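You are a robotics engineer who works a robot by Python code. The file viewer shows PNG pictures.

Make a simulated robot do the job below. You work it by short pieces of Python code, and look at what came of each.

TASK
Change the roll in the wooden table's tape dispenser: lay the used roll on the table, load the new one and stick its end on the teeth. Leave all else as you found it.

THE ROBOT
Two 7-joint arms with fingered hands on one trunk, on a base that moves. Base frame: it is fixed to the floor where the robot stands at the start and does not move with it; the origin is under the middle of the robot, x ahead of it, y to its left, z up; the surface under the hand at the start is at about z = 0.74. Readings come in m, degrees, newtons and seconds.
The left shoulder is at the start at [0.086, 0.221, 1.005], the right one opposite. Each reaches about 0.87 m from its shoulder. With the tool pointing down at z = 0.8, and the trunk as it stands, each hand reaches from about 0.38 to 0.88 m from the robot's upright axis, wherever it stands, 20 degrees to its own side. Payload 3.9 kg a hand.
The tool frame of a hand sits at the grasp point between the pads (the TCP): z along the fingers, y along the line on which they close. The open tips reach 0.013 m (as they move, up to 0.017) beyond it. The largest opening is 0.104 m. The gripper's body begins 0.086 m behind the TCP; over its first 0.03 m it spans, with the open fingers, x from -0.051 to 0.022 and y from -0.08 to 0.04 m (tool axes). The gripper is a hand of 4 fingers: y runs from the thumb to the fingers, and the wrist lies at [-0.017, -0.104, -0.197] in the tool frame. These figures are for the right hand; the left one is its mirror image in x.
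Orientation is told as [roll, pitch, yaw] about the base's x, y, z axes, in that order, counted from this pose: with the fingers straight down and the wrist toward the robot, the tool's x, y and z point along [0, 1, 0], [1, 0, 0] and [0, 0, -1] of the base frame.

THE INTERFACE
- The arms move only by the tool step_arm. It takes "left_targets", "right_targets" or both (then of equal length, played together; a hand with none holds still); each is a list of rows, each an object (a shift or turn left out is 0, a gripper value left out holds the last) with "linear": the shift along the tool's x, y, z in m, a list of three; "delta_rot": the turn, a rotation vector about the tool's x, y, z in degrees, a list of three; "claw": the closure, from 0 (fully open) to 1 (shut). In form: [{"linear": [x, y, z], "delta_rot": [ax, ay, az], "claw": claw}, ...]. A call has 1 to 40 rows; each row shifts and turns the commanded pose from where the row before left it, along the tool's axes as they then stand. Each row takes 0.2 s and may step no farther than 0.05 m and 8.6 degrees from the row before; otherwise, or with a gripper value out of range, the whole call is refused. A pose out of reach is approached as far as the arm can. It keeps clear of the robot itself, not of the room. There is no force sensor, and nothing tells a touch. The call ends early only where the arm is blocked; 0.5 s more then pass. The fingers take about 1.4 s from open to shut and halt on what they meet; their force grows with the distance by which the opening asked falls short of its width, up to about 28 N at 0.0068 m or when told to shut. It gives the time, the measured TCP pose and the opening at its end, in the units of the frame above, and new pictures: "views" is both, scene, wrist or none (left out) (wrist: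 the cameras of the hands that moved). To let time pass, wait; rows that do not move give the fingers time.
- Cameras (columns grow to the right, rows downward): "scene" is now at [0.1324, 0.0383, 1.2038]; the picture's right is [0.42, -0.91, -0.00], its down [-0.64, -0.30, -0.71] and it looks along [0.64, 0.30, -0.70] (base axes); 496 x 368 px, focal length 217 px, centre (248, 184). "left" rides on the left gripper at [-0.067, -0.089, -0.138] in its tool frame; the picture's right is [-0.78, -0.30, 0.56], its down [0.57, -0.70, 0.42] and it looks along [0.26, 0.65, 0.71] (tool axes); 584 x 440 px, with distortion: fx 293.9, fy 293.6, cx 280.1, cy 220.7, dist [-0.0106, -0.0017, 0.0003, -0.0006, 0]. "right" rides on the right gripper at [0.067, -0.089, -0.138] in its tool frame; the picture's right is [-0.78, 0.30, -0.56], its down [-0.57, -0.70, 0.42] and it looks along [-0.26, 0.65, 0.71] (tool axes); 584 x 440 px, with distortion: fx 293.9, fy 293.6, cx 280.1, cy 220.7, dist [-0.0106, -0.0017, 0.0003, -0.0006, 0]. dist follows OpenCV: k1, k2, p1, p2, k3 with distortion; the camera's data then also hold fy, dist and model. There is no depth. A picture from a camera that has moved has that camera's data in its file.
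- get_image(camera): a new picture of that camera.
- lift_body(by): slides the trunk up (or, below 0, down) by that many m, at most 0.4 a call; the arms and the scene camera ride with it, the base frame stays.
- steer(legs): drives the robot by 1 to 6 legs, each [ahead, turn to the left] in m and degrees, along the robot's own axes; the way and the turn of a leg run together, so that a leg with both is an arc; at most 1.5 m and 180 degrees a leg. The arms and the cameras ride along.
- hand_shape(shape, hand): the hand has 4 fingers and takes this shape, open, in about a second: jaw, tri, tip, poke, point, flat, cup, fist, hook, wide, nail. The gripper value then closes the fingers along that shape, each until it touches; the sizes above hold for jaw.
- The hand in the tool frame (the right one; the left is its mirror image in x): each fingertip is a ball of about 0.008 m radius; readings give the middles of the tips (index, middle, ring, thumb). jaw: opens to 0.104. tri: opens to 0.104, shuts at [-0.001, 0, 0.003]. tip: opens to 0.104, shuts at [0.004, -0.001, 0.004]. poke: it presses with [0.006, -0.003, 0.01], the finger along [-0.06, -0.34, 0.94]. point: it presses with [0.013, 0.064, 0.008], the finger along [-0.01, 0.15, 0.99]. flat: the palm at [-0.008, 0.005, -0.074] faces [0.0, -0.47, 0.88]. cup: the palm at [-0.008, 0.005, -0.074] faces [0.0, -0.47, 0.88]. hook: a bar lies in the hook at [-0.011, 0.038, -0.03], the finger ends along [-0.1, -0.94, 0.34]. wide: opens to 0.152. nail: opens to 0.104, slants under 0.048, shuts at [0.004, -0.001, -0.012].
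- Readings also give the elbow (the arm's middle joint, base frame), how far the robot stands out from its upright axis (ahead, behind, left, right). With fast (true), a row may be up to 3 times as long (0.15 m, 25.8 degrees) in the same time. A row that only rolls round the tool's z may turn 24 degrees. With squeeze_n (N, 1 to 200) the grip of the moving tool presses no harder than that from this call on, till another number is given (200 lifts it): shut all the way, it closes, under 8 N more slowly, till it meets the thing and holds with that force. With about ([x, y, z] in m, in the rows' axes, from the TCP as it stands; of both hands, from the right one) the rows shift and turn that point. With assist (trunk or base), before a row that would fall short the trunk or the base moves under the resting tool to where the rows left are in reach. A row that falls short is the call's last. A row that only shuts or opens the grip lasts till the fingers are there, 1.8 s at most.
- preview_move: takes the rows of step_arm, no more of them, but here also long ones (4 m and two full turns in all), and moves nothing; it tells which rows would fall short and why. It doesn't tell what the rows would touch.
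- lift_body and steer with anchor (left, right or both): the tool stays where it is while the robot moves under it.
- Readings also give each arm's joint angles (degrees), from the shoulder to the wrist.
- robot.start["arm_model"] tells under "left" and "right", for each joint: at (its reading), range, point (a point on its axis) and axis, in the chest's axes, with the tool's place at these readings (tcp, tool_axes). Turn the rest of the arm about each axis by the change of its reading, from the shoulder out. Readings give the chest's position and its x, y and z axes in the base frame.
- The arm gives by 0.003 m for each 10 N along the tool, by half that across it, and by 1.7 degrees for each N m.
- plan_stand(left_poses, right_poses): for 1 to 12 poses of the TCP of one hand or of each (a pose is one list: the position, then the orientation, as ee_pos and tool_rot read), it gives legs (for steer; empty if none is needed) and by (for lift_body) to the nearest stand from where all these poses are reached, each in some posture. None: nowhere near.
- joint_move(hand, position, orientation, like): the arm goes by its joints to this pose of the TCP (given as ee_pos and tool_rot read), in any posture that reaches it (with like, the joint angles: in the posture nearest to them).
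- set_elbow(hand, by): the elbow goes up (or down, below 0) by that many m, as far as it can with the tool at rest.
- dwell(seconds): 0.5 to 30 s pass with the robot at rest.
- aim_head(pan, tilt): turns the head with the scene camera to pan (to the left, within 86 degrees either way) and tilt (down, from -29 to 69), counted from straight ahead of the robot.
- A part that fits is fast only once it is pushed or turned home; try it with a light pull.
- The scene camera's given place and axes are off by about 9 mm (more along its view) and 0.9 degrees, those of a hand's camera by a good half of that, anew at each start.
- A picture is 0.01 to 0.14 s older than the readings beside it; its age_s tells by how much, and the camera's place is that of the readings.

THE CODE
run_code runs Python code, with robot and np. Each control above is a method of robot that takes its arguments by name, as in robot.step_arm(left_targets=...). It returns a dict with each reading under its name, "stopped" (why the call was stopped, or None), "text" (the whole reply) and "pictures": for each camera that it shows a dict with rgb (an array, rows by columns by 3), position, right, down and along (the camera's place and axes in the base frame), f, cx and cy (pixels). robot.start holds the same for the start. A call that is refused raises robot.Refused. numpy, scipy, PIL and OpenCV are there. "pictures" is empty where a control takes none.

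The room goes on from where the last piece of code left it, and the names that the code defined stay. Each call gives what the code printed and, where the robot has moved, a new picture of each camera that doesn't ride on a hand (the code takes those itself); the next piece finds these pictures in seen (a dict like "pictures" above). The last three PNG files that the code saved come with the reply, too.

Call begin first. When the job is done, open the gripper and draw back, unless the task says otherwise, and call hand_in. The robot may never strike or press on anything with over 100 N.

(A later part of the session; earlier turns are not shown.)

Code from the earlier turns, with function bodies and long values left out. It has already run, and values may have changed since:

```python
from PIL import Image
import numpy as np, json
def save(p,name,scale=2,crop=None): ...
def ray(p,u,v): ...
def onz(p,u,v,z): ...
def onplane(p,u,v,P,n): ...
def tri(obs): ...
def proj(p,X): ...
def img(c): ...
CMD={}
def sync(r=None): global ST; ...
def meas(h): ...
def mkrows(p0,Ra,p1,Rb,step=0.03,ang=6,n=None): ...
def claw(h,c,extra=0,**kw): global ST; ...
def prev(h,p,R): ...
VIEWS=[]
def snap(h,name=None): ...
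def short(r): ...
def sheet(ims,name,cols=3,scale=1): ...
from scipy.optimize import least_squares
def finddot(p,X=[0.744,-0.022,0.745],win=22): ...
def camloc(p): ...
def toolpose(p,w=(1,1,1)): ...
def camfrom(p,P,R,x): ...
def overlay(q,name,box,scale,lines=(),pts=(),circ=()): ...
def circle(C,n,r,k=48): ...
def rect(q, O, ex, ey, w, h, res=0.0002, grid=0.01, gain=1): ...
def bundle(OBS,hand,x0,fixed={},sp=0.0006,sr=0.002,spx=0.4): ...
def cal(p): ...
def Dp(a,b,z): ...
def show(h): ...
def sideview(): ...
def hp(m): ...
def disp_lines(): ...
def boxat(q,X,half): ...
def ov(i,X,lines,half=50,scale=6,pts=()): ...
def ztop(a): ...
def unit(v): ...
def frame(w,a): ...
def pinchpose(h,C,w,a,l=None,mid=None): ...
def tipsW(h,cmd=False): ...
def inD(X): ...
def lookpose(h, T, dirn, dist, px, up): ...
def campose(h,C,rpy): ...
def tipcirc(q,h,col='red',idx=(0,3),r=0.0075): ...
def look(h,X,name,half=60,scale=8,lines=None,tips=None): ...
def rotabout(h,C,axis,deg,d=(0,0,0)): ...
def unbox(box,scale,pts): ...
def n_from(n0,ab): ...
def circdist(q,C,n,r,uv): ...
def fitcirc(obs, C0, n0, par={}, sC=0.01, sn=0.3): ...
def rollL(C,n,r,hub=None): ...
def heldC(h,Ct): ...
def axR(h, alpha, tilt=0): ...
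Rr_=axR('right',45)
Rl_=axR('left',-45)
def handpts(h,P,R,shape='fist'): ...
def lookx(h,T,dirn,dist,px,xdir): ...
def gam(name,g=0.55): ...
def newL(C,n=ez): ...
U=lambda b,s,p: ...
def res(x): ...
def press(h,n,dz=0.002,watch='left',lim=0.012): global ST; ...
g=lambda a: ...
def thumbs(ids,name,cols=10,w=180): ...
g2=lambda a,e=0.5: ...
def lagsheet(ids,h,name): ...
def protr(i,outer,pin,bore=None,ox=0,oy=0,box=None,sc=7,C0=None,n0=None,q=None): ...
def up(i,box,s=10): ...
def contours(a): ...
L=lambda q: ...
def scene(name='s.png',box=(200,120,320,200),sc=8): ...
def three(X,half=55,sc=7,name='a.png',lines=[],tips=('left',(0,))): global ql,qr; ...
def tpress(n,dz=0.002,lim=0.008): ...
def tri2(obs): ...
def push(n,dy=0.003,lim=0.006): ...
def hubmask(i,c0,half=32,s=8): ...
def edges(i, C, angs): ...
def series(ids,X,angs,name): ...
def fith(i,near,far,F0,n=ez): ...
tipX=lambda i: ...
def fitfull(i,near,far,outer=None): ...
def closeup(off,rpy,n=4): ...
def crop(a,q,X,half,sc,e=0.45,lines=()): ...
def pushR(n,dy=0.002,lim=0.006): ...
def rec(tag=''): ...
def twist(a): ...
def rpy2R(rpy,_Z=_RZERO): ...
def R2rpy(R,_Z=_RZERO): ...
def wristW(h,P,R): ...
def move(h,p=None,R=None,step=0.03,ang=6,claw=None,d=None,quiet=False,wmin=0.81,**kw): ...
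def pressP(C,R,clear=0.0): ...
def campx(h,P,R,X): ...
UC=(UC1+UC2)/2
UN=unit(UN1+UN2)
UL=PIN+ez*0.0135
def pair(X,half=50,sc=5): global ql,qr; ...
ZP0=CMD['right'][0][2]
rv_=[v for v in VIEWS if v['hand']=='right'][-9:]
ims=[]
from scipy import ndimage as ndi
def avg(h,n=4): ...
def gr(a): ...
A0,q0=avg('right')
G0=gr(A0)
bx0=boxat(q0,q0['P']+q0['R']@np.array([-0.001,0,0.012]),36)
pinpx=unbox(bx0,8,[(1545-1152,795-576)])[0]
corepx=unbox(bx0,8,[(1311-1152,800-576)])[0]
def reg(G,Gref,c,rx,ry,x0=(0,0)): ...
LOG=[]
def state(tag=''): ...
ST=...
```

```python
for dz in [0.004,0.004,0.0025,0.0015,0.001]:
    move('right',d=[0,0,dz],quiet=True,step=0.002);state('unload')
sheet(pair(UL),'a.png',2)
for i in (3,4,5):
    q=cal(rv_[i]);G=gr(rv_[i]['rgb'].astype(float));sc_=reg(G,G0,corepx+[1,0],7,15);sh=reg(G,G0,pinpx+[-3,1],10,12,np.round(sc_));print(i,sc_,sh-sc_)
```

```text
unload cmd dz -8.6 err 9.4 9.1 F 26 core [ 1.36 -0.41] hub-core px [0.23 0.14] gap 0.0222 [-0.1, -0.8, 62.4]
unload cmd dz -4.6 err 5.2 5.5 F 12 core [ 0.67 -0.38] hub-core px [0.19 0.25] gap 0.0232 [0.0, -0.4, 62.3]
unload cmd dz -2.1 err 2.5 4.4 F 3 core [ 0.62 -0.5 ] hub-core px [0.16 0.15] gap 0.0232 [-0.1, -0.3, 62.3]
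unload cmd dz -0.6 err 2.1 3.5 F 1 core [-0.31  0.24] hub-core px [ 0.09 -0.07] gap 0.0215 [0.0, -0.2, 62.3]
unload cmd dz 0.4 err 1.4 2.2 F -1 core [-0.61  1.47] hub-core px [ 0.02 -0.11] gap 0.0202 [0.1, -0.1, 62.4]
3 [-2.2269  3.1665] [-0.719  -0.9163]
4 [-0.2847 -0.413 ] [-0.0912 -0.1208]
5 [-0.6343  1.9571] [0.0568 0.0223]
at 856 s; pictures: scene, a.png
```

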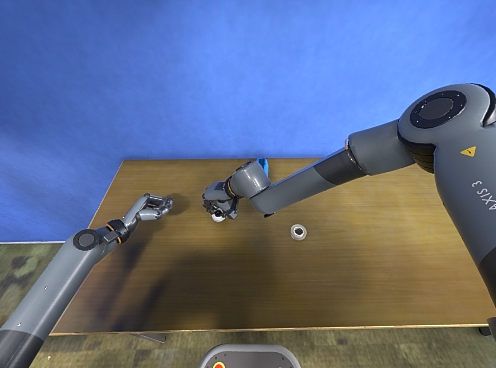

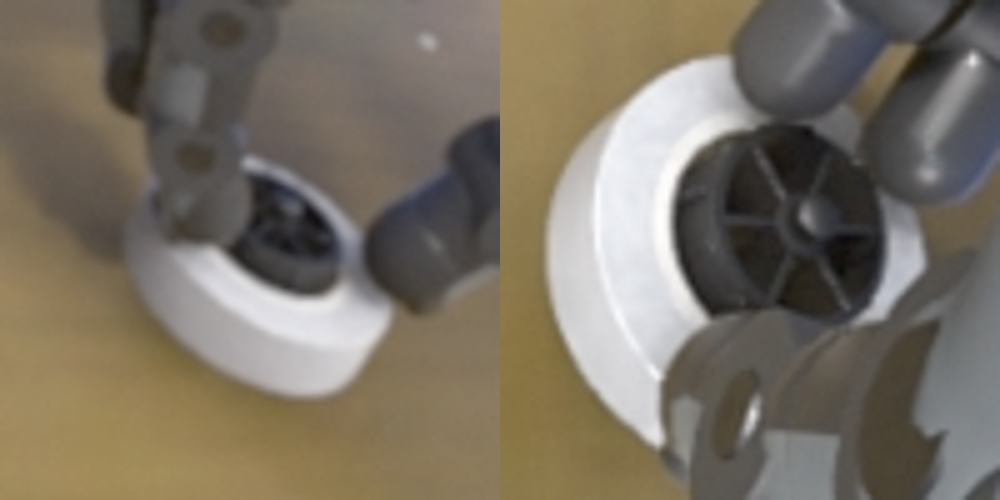

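```python
move('right',d=[0,0,-0.0115],step=0.002,quiet=True);state('load')
for k in range(6):
    move('right',d=[0,0,-0.0015],quiet=True);a,q=state('load')
    G=gr(a);s1=reg(G,G0,corepx+[1,0],7,15);s2=reg(G,G0,pinpx+[-3,1],10,12,np.round(s1))
    if np.linalg.norm(s2-s1)>1.0 or np.linalg.norm(s1)>4.5 or ST['right_finger_gap']>0.028: print('changed');break
    if (q['P'][2]-CMD['right'][0][2])>0.0195: break
print(ST['right_fingertips'])
sheet(pair(UL),'a.png',2)
```

```text
load cmd dz -11.1 err 12.3 12.8 F 35 core [0.69 2.23] hub-core px [ 0.28 -0.09] gap 0.0236 [-0.2, -0.7, 62.4]
load cmd dz -12.6 err 15.2 15.4 F 45 core [0.4  1.41] hub-core px [ 0.08 -0.05] gap 0.0206 [-0.3, -0.9, 62.5]
load cmd dz -14.1 err 16.2 16.8 F 48 core [0.42 1.16] hub-core px [0.13 0.  ] gap 0.0208 [-0.3, -1.0, 62.5]
load cmd dz -15.6 err 16.9 16.6 F 51 core [0.96 0.71] hub-core px [0.17 0.21] gap 0.0246 [-0.3, -1.1, 62.4]
load cmd dz -17.1 err 18.7 18.4 F 57 core [0.55 1.13] hub-core px [ 0.19 -0.06] gap 0.0218 [-0.3, -1.2, 62.4]
load cmd dz -18.6 err 19.9 19.6 F 61 core [0.44 2.81] hub-core px [ 0.35 -0.03] gap 0.0227 [-0.3, -1.2, 62.4]
[[0.0085, 0.0184, 0.0025], [-0.0112, 0.0182, 0.0025], [-0.0301, -0.0069, -0.0541], [0.0004, -0.02, 0.003]]
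at 861 s; pictures: scene, a.png
```

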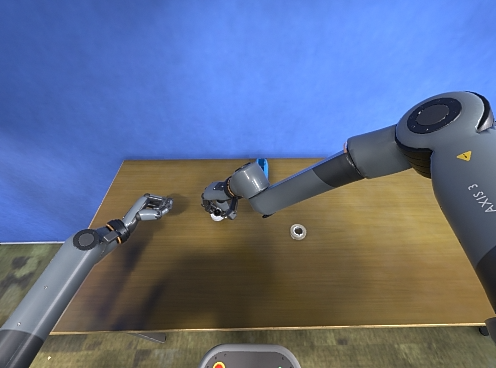

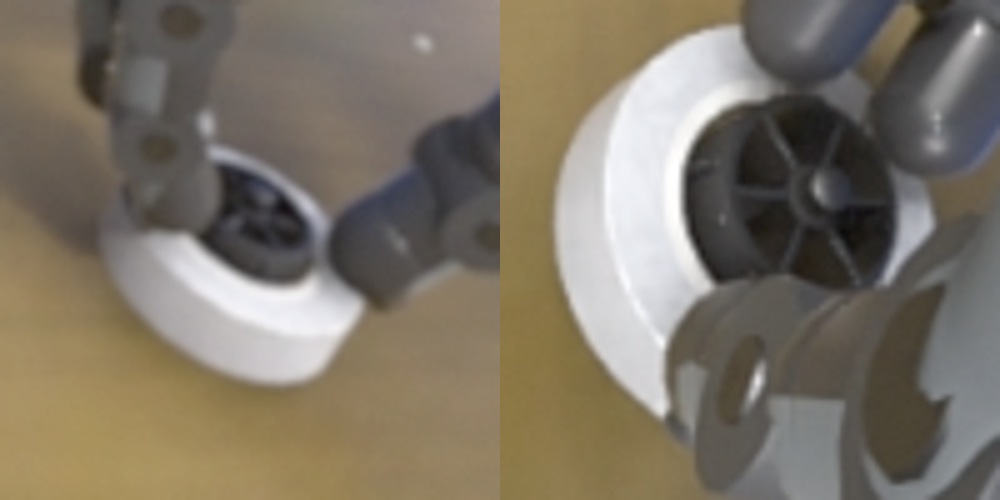

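```python
move('right',d=[0,0,0.017],step=0.003,quiet=True);state('unload')
claw('right',1.0,extra=3,squeeze_n=5);state('closed')
ims=pair(UL)
for dz in [0.003,0.003,0.003]:
    move('right',d=[0,0,-dz],quiet=True);state('load')
print(ST['right_fingertips'])
sheet(ims+pair(UL),'a.png',2)
```

```text
unload cmd dz -1.6 err 2.8 4.9 F 4 core [0.87 1.59] hub-core px [0.03 0.2 ] gap 0.0193 [0.0, -0.4, 62.3]
right gap 0.0205 tips [[0.0084, 0.0178, 0.0039], [-0.0114, 0.0175, 0.0032], [-0.0301, -0.0068, -0.0598], [-0.0014, -0.0191, 0.0026]] None
closed cmd dz -1.6 err 2.4 3.6 F 2 core [0.71 1.28] hub-core px [ 0.1  -0.12] gap 0.0205 [0.1, -0.2, 62.3]
load cmd dz -4.6 err 6.4 6.4 F 16 core [0.61 1.77] hub-core px [ 0.12 -0.25] gap 0.0204 [0.0, -0.3, 62.3]
load cmd dz -7.6 err 9.3 8.9 F 25 core [0.59 2.29] hub-core px [ 0.19 -0.19] gap 0.0204 [-0.1, -0.5, 62.3]
load cmd dz -10.6 err 12.1 11.6 F 35 core [0.4  3.42] hub-core px [ 0.3  -0.25] gap 0.0208 [-0.2, -0.6, 62.3]
[[0.0079, 0.0159, 0.0043], [-0.0117, 0.0165, 0.0032], [-0.0301, -0.0057, -0.0631], [-0.0009, -0.0201, 0.0031]]
at 866 s; pictures: scene, a.png
```

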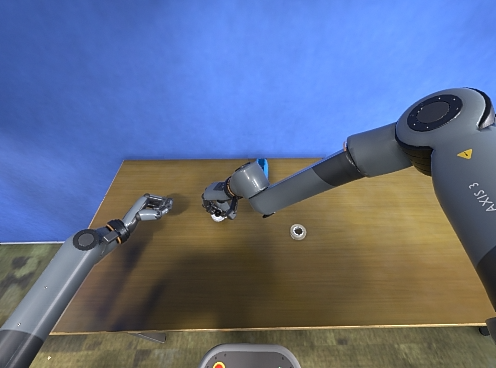

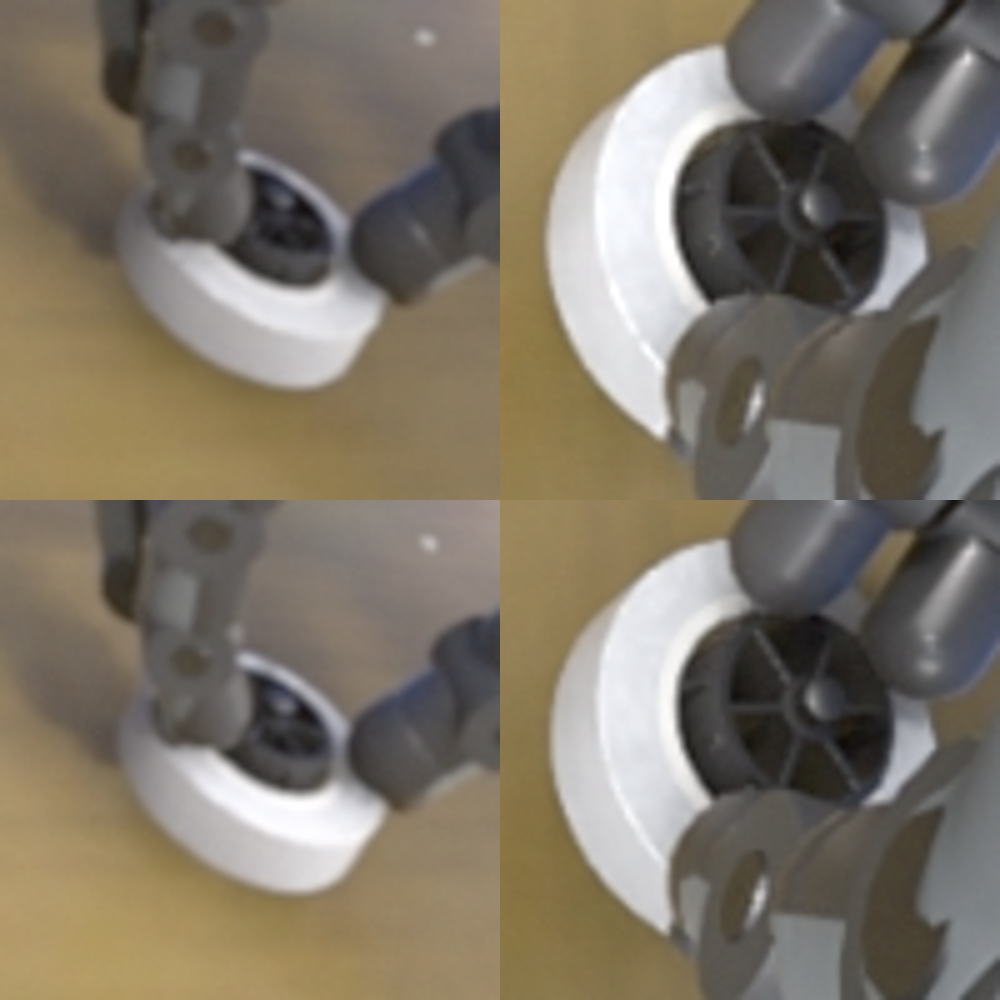

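```python
def tipR():
    T=np.array(ST['right_fingertips'])[[0,1,3],:2]
    c=np.linalg.solve(2*(T[1:]-T[0]),(T[1:]**2).sum(1)-(T[0]**2).sum());return np.round(c*1000,1),round(np.linalg.norm(T[0]-c)*1000,1)
move('right',d=[0,0,0.0102],step=0.003,quiet=True);state('unload');print(tipR())
claw('right',0.74,extra=3,squeeze_n=200);print(tipR())
state('open')
sheet(pair(UL,50,7),'a.png',2)
```

```text
unload cmd dz -0.4 err 1.3 1.9 F -1 core [0.53 2.14] hub-core px [ 0.07 -0.22] gap 0.02 [0.1, -0.3, 62.2]
(array([-1.3,  0.4]), np.float64(19.7))
right gap 0.0277 tips [[0.0092, 0.0196, 0.0042], [-0.0114, 0.0207, 0.0031], [-0.0301, -0.0057, -0.0631], [-0.001, -0.0231, 0.0031]] None
(array([-2.2, -0.2]), np.float64(22.9))
open cmd dz -0.4 err 1.5 1.7 F -1 core [0.53 2.05] hub-core px [ 0.16 -0.05] gap 0.0277 [0.1, -0.2, 62.2]
at 870 s; pictures: scene, a.png
```

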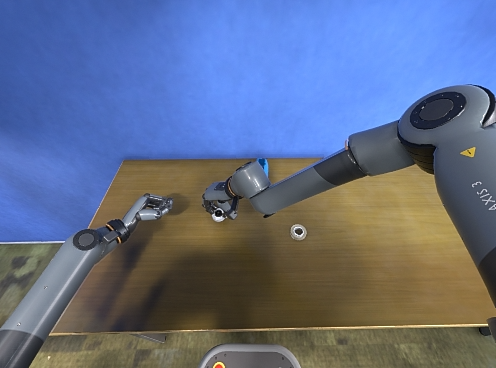

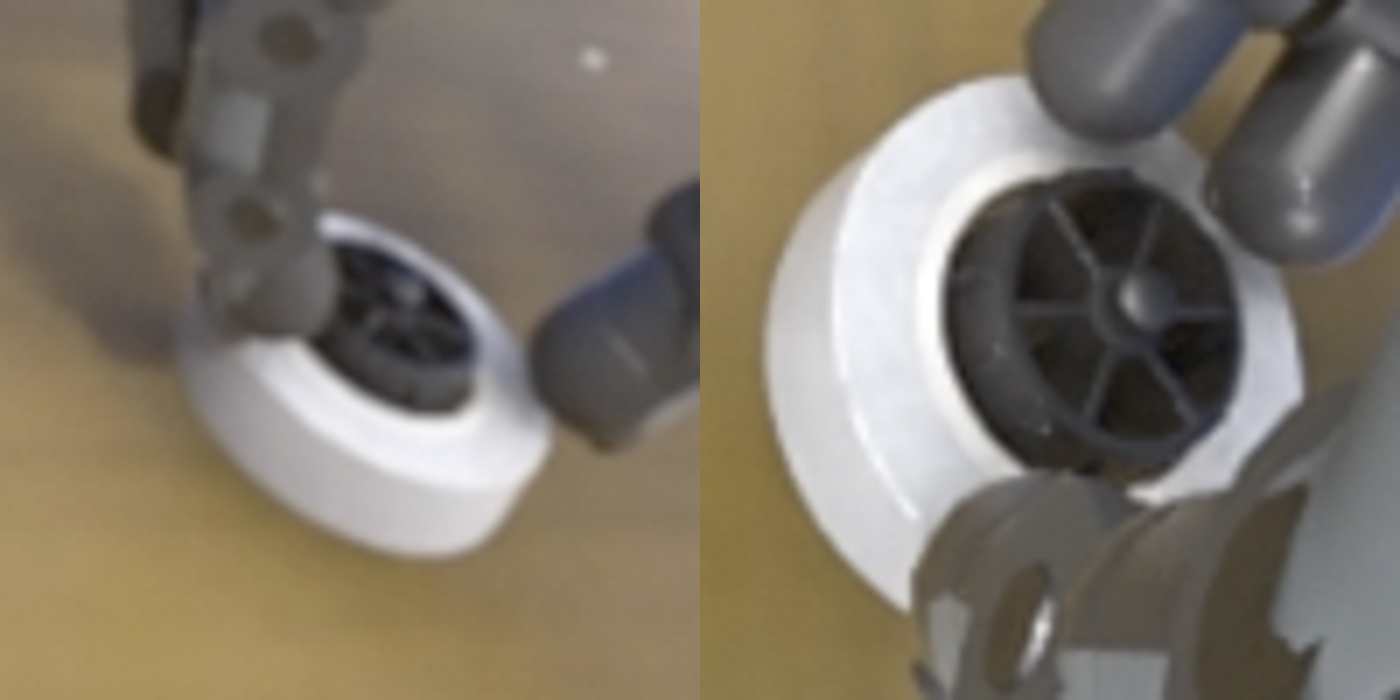

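```python
def changed(a,lim=1.0):
    G=gr(a);s1=reg(G,G0,corepx+[1,0],7,15);s2=reg(G,G0,pinpx+[-3,1],10,12,np.round(s1))
    return np.linalg.norm(s2-s1)>lim or np.linalg.norm(s1)>5
for k in range(6):
    move('right',d=[0,0,-0.002],quiet=True);a,q=state('load');print('   ',tipR())
    if changed(a) or tipR()[1]>25: print('changed');break
sheet(pair(UL,50,7),'a.png',2)
```

```text
load cmd dz -2.4 err 4.1 3.5 F 8 core [0.83 0.89] hub-core px [ 0.12 -0.13] gap 0.0257 [0.1, -0.2, 62.2]
    (array([-2.2,  0.3]), np.float64(22.4))
load cmd dz -4.4 err 5.8 6.4 F 14 core [0.83 1.98] hub-core px [ 0.24 -0.17] gap 0.0274 [0.0, -0.3, 62.2]
    (array([-1.8,  0.4]), np.float64(22.4))
load cmd dz -6.4 err 7.9 7.9 F 21 core [1.07 1.78] hub-core px [ 0.25 -0.02] gap 0.0272 [0.0, -0.3, 62.4]
    (array([-0., -0.]), np.float64(22.1))
load cmd dz -8.4 err 9.2 9.6 F 25 core [1.33 2.35] hub-core px [ 0.35 -0.17] gap 0.0278 [-0.1, -0.4, 62.4]
    (array([-0.3,  0. ]), np.float64(22.1))
load cmd dz -10.4 err 11.5 11.7 F 33 core [0.77 3.21] hub-core px [ 0.32 -0.27] gap 0.0254 [0.0, -0.5, 62.2]
    (array([-0.1, -0.3]), np.float64(22.3))
load cmd dz -12.4 err 13.5 13.5 F 39 core [0.85 2.99] hub-core px [ 0.23 -0.31] gap 0.0259 [0.0, -0.6, 62.2]
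    (array([-0.1,  0.1]), np.float64(22.0))
at 873 s; pictures: scene, a.png
```

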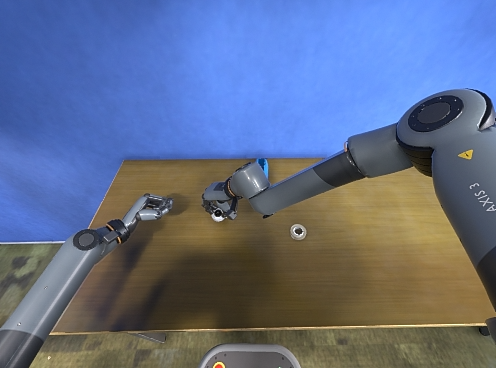

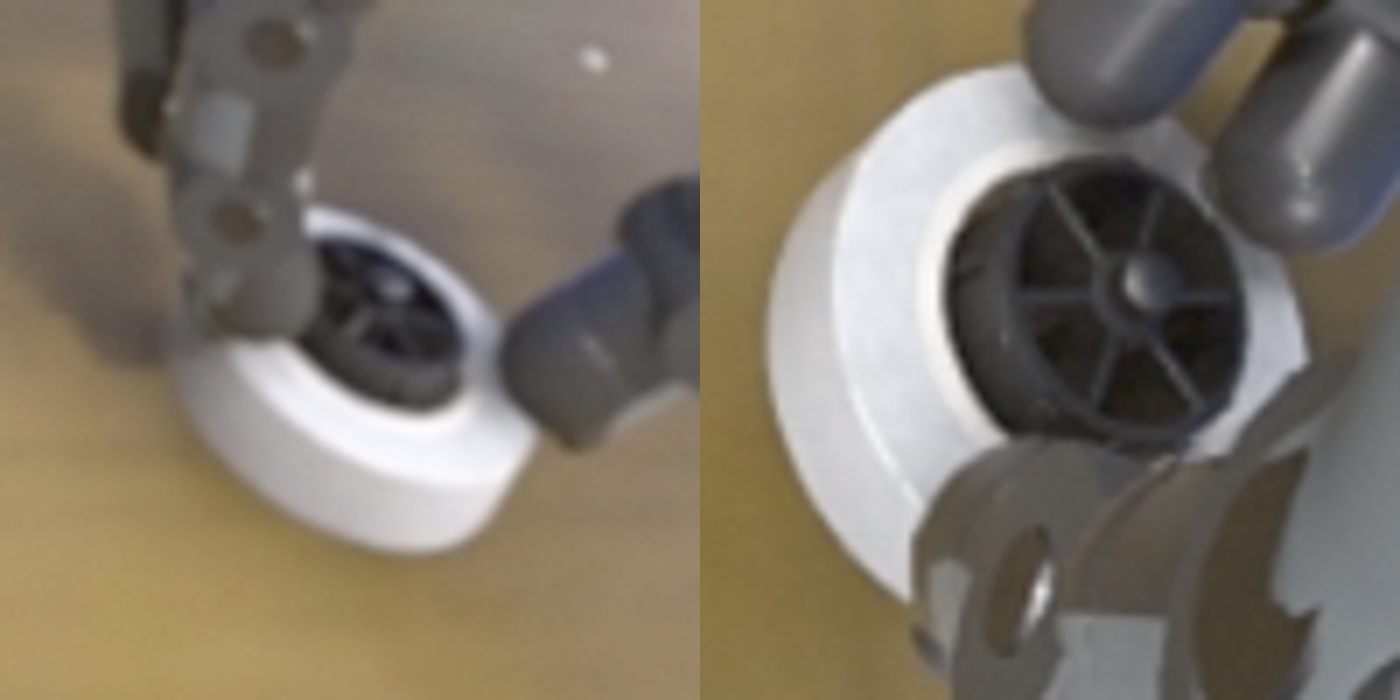

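```python
for k in range(4):
    move('right',d=[0,0,-0.0016],quiet=True);a,q=state('load');print('   ',tipR())
    if changed(a) or tipR()[1]>25: print('changed');break
ims=pair(UL,50,5)
move('right',p=[CMD['right'][0][0],CMD['right'][0][1],ZP0-0.002],step=0.003,quiet=True);state('unload')
sheet(ims+pair(UL,50,5),'a.png',2)
```

```text
load cmd dz -14.0 err 14.6 14.2 F 43 core [1.01 3.35] hub-core px [ 0.33 -0.21] gap 0.0268 [-0.1, -0.7, 62.3]
    (array([-2.8, -0.2]), np.float64(21.7))
load cmd dz -15.6 err 15.4 15.6 F 46 core [1.74 2.76] hub-core px [0.4  0.11] gap 0.0282 [-0.2, -0.7, 62.2]
    (array([-2. , -0.2]), np.float64(22.0))
load cmd dz -17.2 err 17.4 17.7 F 52 core [2.34 3.45] hub-core px [0.44 0.18] gap 0.0288 [-0.3, -1.0, 62.3]
    (array([-0.8,  0.3]), np.float64(22.1))
load cmd dz -18.8 err 19.2 19.5 F 58 core [2.04 3.56] hub-core px [ 0.38 -0.07] gap 0.0267 [-0.2, -1.0, 62.4]
    (array([-0.6,  0.4]), np.float64(22.2))
unload cmd dz -2.0 err 1.8 2.5 F 0 core [  0.43 -14.2 ] hub-core px [-4.9   1.62] gap 0.0265 [0.1, -0.1, 62.3]
at 878 s; pictures: scene, a.png
```

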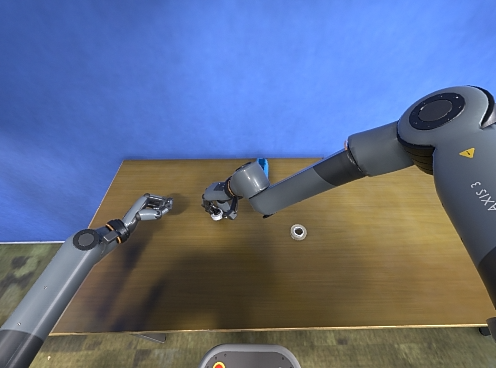

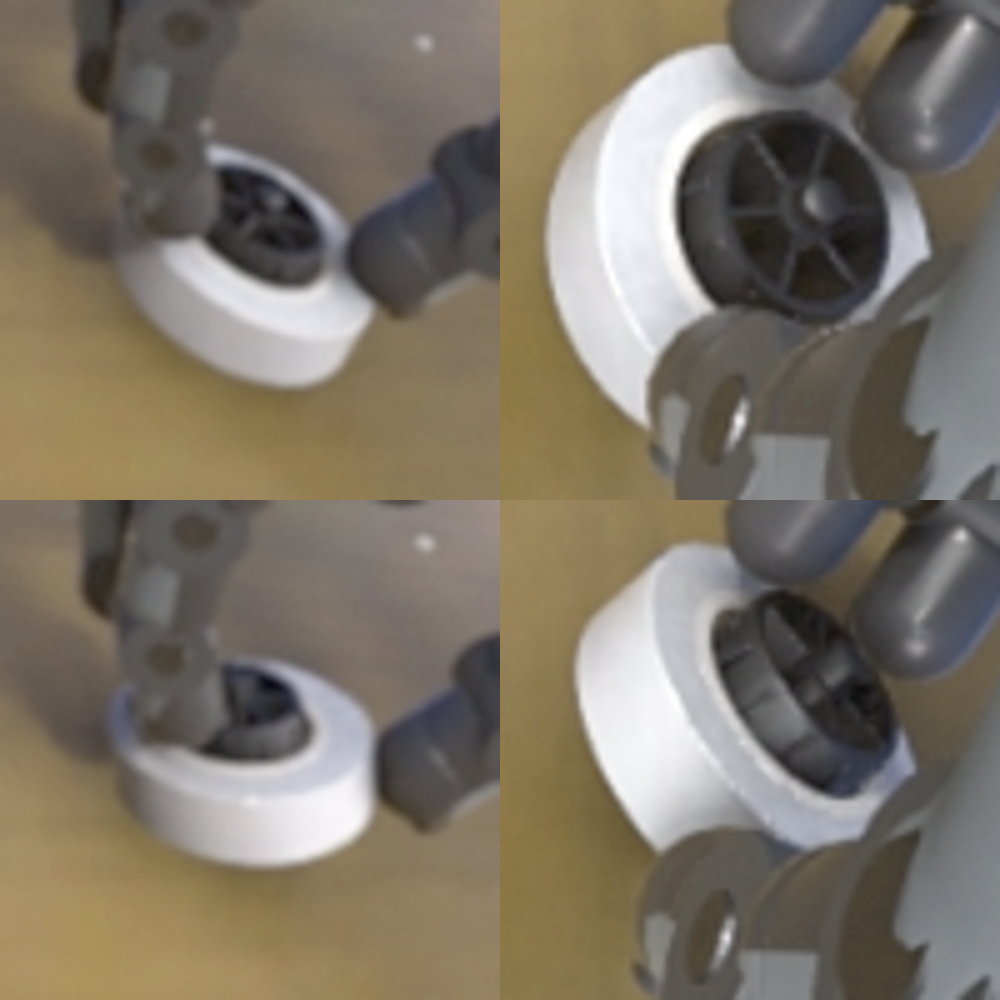

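```python
a,q=avg('right',8)
q=dict(q);q['rgb']=a.clip(0,255).astype(np.uint8)
X=q['P']+q['R']@np.array([-0.001,0.006,0.012])
Image.fromarray(g2(np.array(overlay(q,None,boxat(q,X,40),14)),0.55)).save('a.png')
move('right',d=[0,0,0.012],step=0.003)
move('right',d=[0,0,0.03],step=0.01)
three(UL,55,7,'b.png',tips=None)
```

```text
right pos [0.6552 0.102  0.7835] rpy [ 0.1 -0.1 62.3] gap 0.0288 err mm [-0.1  0.3  2.7] deg 0.33 q [96.0, 30.3, -121.8, 96.7, 38.8, -11.6, 70.6] elbow [0.5066, -0.2523, 1.1951] chest z 1.1469 
right pos [0.6562 0.103  0.8122] rpy [ 0.1 -0.2 62.3] gap 0.026 err mm [0.9 1.3 1.4] deg 0.37 q [101.6, 31.6, -123.2, 100.1, 42.4, -10.6, 70.8] elbow [0.5003, -0.2492, 1.2251] chest z 1.1469
at 880 s; pictures: scene, a.png, b.png
```

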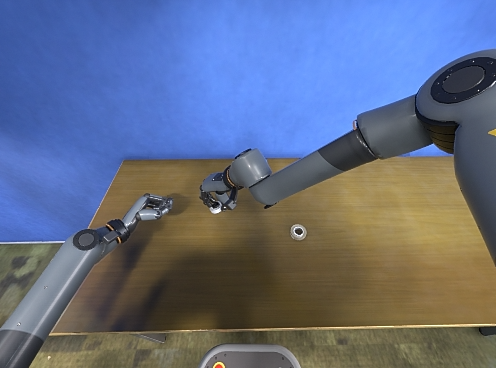

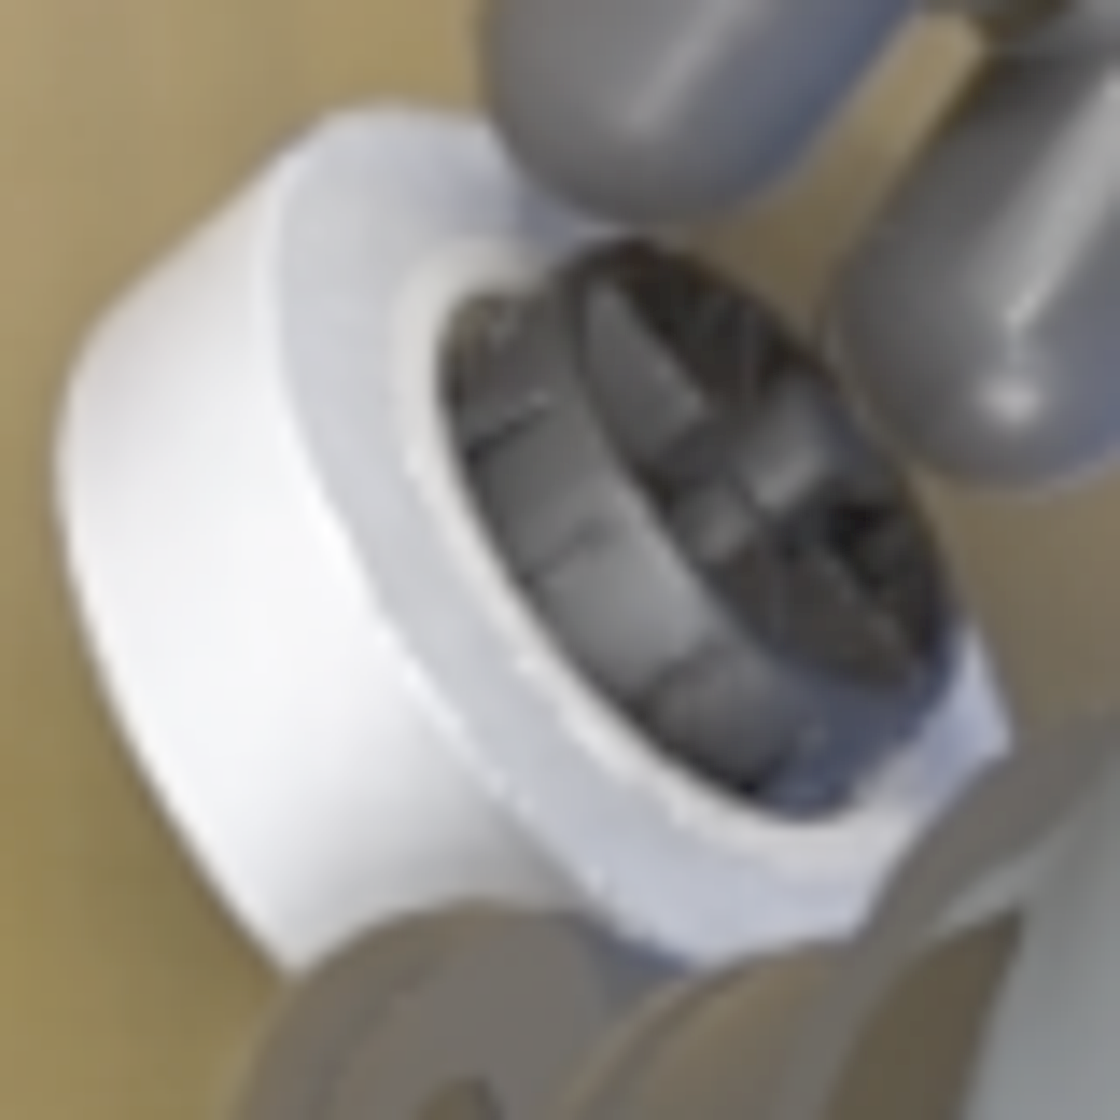

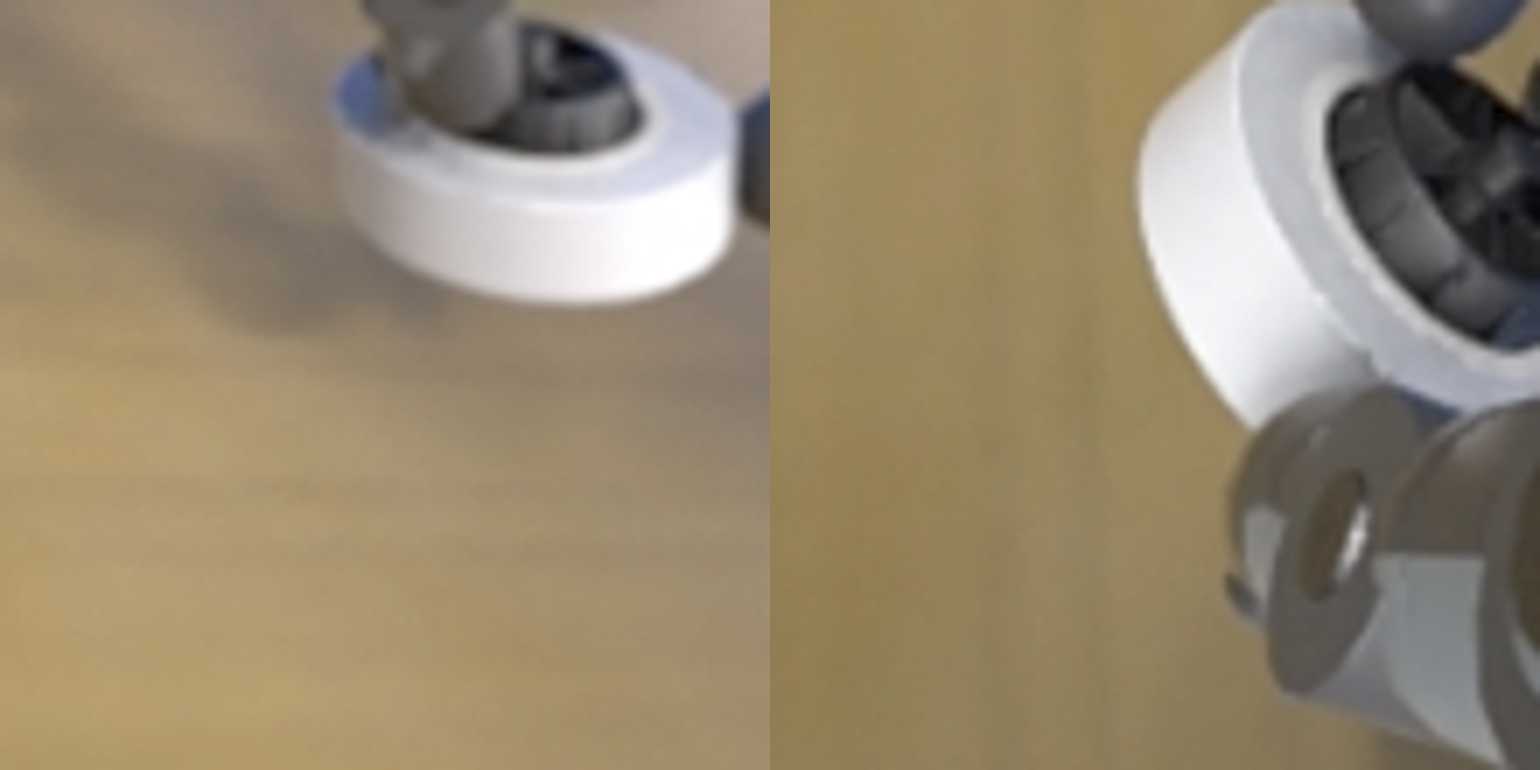

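```python
move('right',d=[0,0,-0.030],step=0.008,quiet=True)
move('right',d=[0,0,-0.0112],step=0.003)
claw('right',0.62,extra=2,squeeze_n=8)
claw('right',0.45,extra=2)
ims=pair(UL,55,5)
move('right',d=[0,0,0.015],step=0.004,quiet=True)
move('right',d=[0,0,0.02],step=0.01)
sheet(ims+pair(UL,55,5),'a.png',2)
```

```text
right pos [0.6572 0.103  0.7731] rpy [ 0.1 -0.1 62.3] gap 0.0255 err mm [1.9 1.3 3.5] deg 0.33 q [94.0, 29.6, -121.1, 95.3, 38.6, -11.8, 69.4] elbow [0.5117, -0.2511, 1.1839] chest z 1.1469 
right gap 0.0389 tips [[0.0089, 0.0269, 0.0039], [-0.0112, 0.0272, 0.0027], [-0.0304, -0.0071, -0.0546], [-0.0004, -0.0287, 0.0029]] None
right gap 0.0563 tips [[0.0099, 0.0356, 0.0035], [-0.0117, 0.0358, 0.0036], [-0.0304, -0.0071, -0.0546], [-0.0001, -0.0371, 0.0034]] None
right pos [0.6562 0.1019 0.8068] rpy [ 0.1 -0.2 62.3] gap 0.0563 err mm [0.9 0.2 2.2] deg 0.37 q [100.4, 31.1, -123.5, 98.9, 39.9, -10.3, 72.6] elbow [0.5058, -0.2496, 1.2219] chest z 1.1508
at 887 s; pictures: scene, a.png
```

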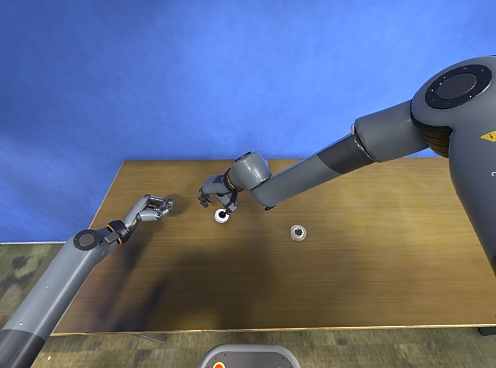

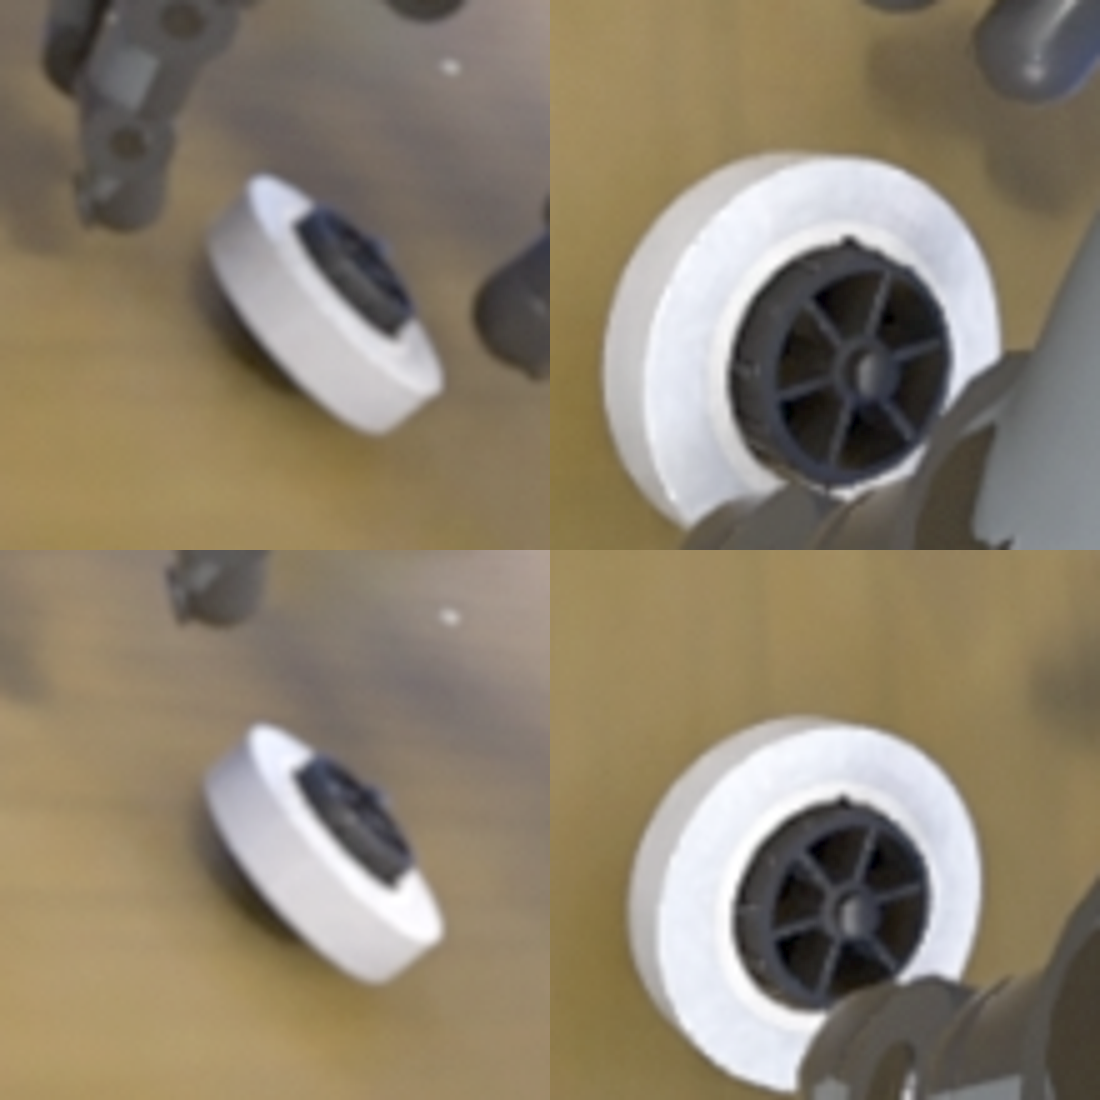

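```python
aR,qR=avg('right',6);aL,qL=avg('left',6)
qR=dict(qR);qR['rgb']=aR.clip(0,255).astype(np.uint8);qL=dict(qL);qL['rgb']=aL.clip(0,255).astype(np.uint8)
lv_=[v for v in VIEWS if v['hand']=='left']
iR=[i for i,v in enumerate(VIEWS) if v is rv_[1]][0]
qR0=cal(VIEWS[iR]);qL0=cal(VIEWS[iR-1]);print(iR,VIEWS[iR-1]['hand'])
Xn=np.array([0.655,0.092,0.757])
ims=[g2(np.array(overlay(q,None,boxat(q,X,42),10)),0.7) for q,X in((qL0,UC),(qR0,UC),(qL,Xn),(qR,Xn))]
sheet(ims,'a.png',2)
BX=[boxat(q,X,42) for q,X in((qL0,UC),(qR0,UC),(qL,Xn),(qR,Xn))]
```

```text
376 left
at 887 s; pictures: a.png
```

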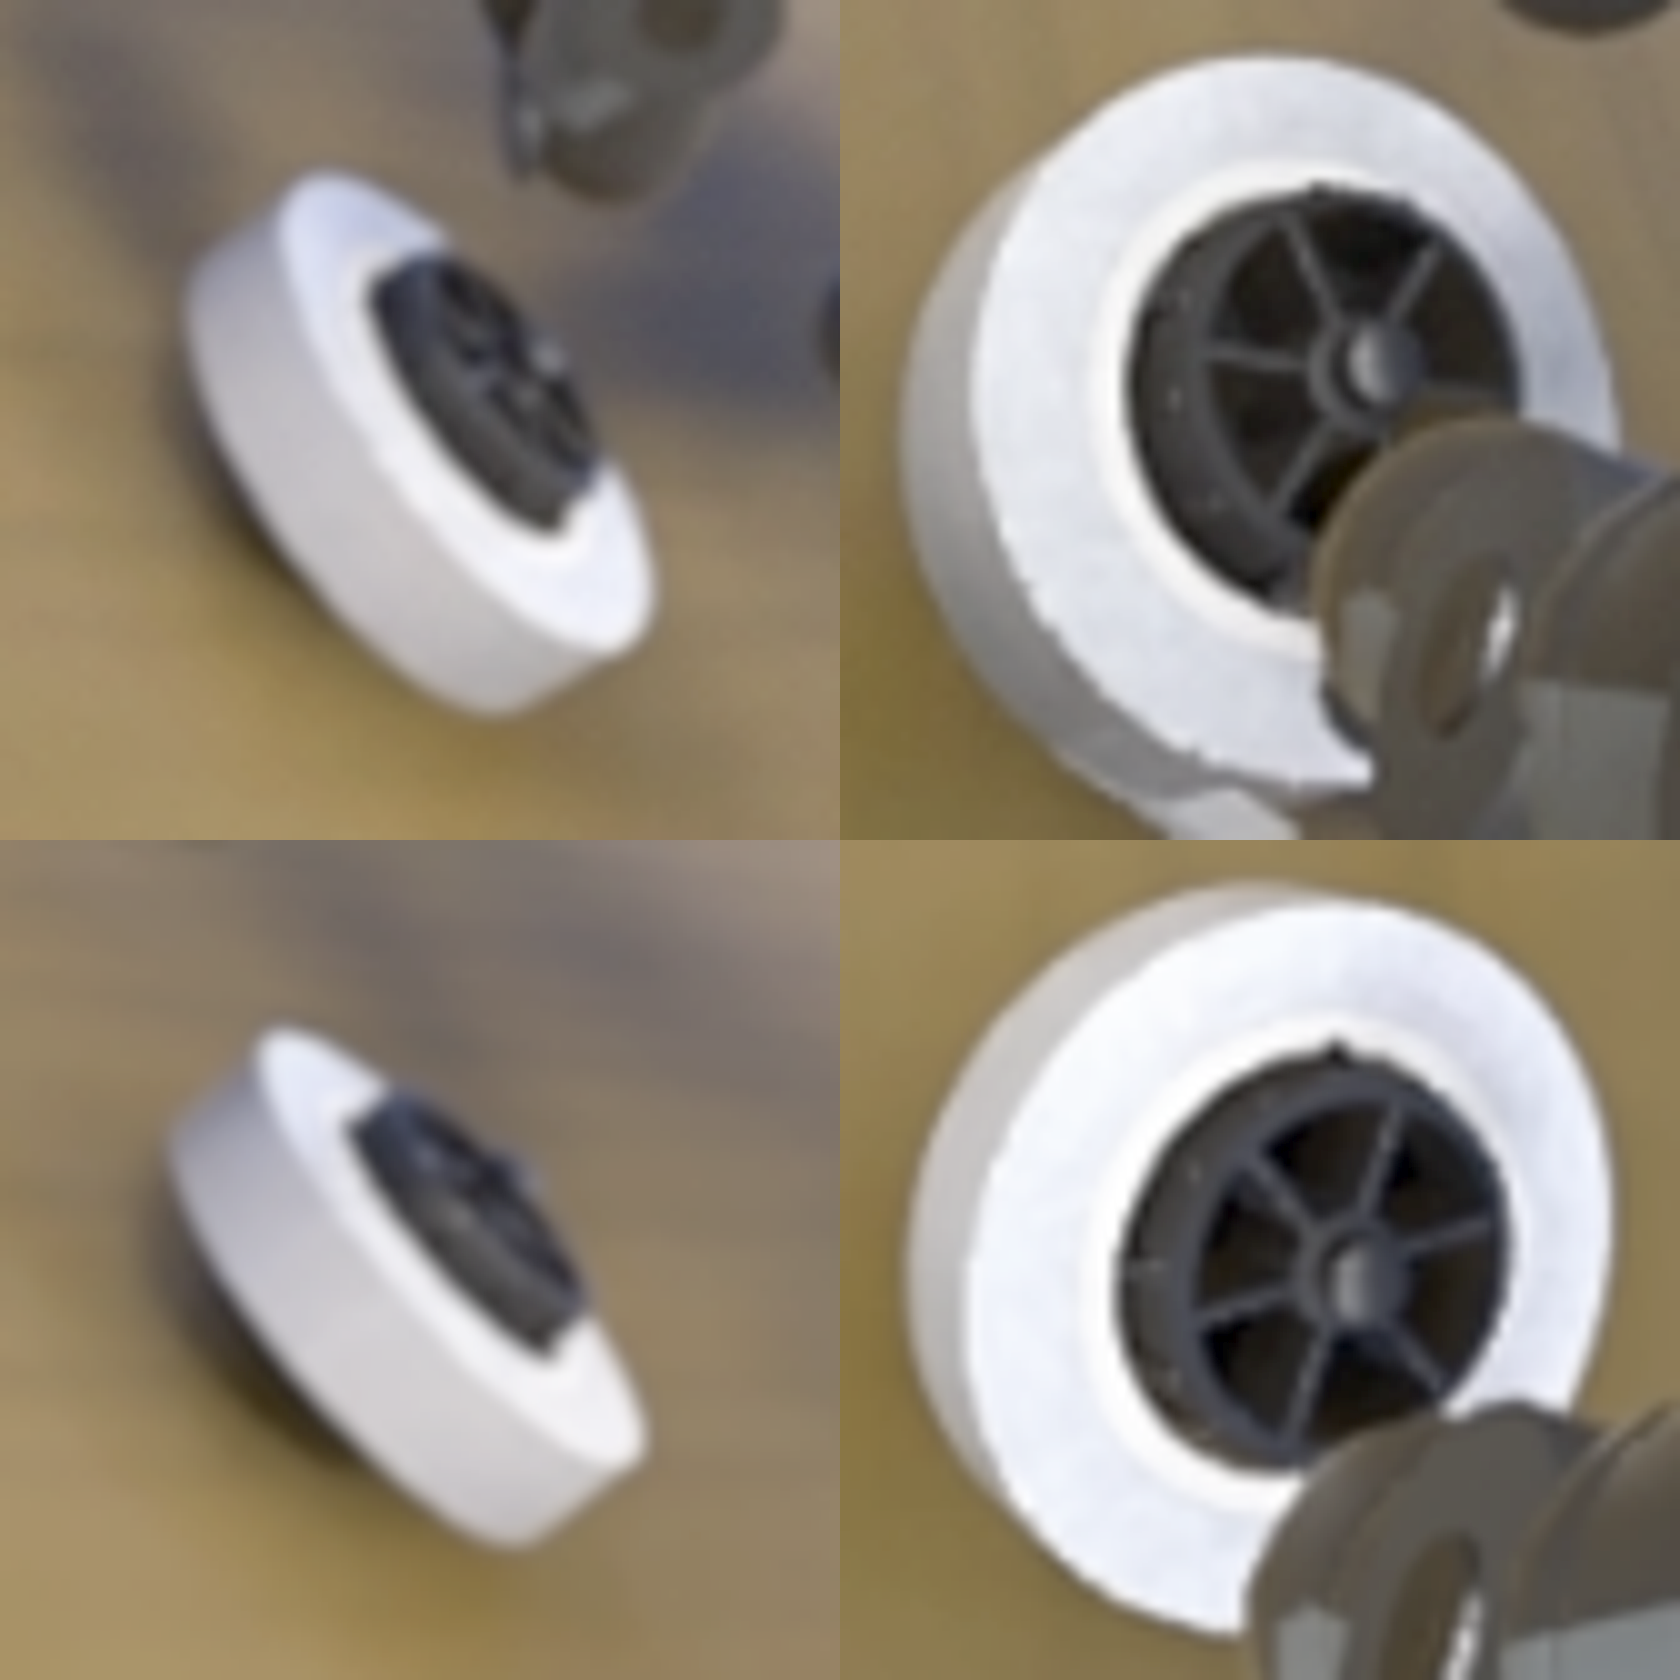

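```python
def U(k,pts): return unbox(BX[k],10,np.array(pts,float)-[840*(k%2),840*(k//2)])
def fitstate(qa,qb,ka,kb,La,Lb,C0,n0):
    obs=[(qa,U(ka,La['f']),0.006,'r'),(qa,U(ka,La['b']),-0.006,'r'),(qa,U(ka,La['c']),0.006,'rc'),(qb,U(kb,Lb['f']),0.006,'r'),(qb,U(kb,Lb['b']),-0.006,'r'),(qb,U(kb,Lb['c']),0.006,'rc')]
    C,n,par=fitcirc(obs,C0,n0,{'r':0.0225,'rc':0.0128},sC=0.01,sn=0.3)
    for q,k,L in((qa,ka,La),(qb,kb,Lb)):
        uv=U(k,[L['p']])[0];hs=np.linspace(0.009,0.018,181)
        dd=[np.linalg.norm(proj(q,C+n*h)[0]-uv) for h in hs];print('  pin h',round(hs[np.argmin(dd)]*1000,2),'miss px',round(min(dd),2))
    print('  tilt',np.degrees(np.arccos(n[2])),np.degrees(np.arctan2(n[1],n[0])))
    return C,n
fitstate(qL0,qR0,0,1,dict(f=[(325,168),(280,230),(310,350),(380,470),(470,580),(600,655),(655,590),(620,480),(430,225)],b=[(186,310),(220,450),(320,600),(480,715)],c=[(368,295),(410,400),(480,485),(550,530)],p=(548,356)),
 dict(f=[(1270,55),(1450,112),(1570,250),(1618,420),(972,380),(1010,225),(1130,92),(1020,570),(1150,730),(1300,782)],b=[(900,450),(940,620),(1060,770)],c=[(1125,380),(1150,270),(1165,520),(1260,607)],p=(1385,358)),UC,UN)
UC,UN=fitstate(qL,qR,2,3,dict(f=[(280,1028),(256,1070),(300,1170),(400,1300),(520,1420),(615,1468),(648,1430),(600,1325),(370,1075)],b=[(168,1150),(220,1290),(350,1440),(510,1548)],c=[(345,1135),(400,1230),(470,1305),(540,1358)],p=(510,1172)),
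 dict(f=[(1330,898),(1500,962),(1595,1100),(1614,1230),(1575,1400),(1200,1630),(1060,1555),(975,1400),(970,1260),(1030,1090),(1170,945)],b=[(905,1290),(940,1110),(1060,950),(1200,888)],c=[(1116,1290),(1150,1165),(1240,1075),(1150,1410),(1250,1470)],p=(1365,1283)),Xn,unit([0,-0.35,0.93]))
```

```text
C [0.657  0.0987 0.7553] n [-0.1974 -0.2865  0.9375] {'r': 0.0227, 'rc': 0.0129} rms px 0.52 sd mm [0.2 0.2 0.2] deg [0.8 0.7]
  pin h 14.65 miss px 1.66
  pin h 15.55 miss px 0.21
  tilt 20.36047467482336 -124.56939156933615
C [0.6562 0.0938 0.7555] n [-0.0438 -0.3326  0.942 ] {'r': 0.0224, 'rc': 0.0128} rms px 0.45 sd mm [0.2 0.1 0.2] deg [0.6 0.6]
  pin h 14.15 miss px 0.09
  pin h 14.4 miss px 0.2
  tilt 19.601477632842325 -97.50559599865832
at 887 s; pictures: none, as the robot has not moved
```

```python
print(R2rpy(Rl_),R2rpy(Rr_),R2rpy(axR('left',-10)),R2rpy(axR('right',0)))
def rimR(n,yaw):
    w=np.array([np.cos(np.radians(yaw)),np.sin(np.radians(yaw)),0]);return frame(w-n*(w@n),-n)
Rg=rimR(UN,-5);print(R2rpy(Rg))
CtR=np.array([-0.001,0.0008,0.005]);CtL=np.array([0.001,0.0008,0.005])
move('right',d=[0,-0.01,0.03],quiet=True)
prev('right',UC-Rg@CtR+UN*0.05,Rg)
prev('right',UC-Rg@CtR,Rg)
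r=robot.start;print(r.keys() if hasattr(r,'keys') else r)
Image.fromarray(r['pictures']['scene']['rgb']).resize((1488,1104),Image.BICUBIC).save('a.png')
```

```text
[-90. -45.   0.] [90. 45.  0.] [-90. -10.   0.] [90.  0.  0.]
[19.5861 -0.7917 -5.2817]
every row is in reach
right fingertips at the last pose, as now bent (base frame): [[0.69, 0.084, 0.81], [0.69, 0.064, 0.803], [0.642, 0.031, 0.85], [0.617, 0.08, 0.807]]
every row is in reach
right fingertips at the last pose, as now bent (base frame): [[0.692, 0.101, 0.763], [0.692, 0.081, 0.756], [0.644, 0.047, 0.804], [0.619, 0.097, 0.76]]
dict_keys(['stopped', 'text', 'time_s', 'left_ee_pos', 'left_tool_rot', 'left_finger_gap', 'left_shape', 'left_fingertips', 'left_joint angles', 'left_elbow', 'right_ee_pos', 'right_tool_rot', 'right_finger_gap', 'right_shape', 'right_fingertips', 'right_joint angles', 'right_elbow', 'trunk travel left (down, up)', 'robot x, y, heading', 'stands out', 'chest position', 'chest axes', 'head pan, tilt', 'pictures', 'arm_model'])
at 888 s; pictures: scene, a.png
```

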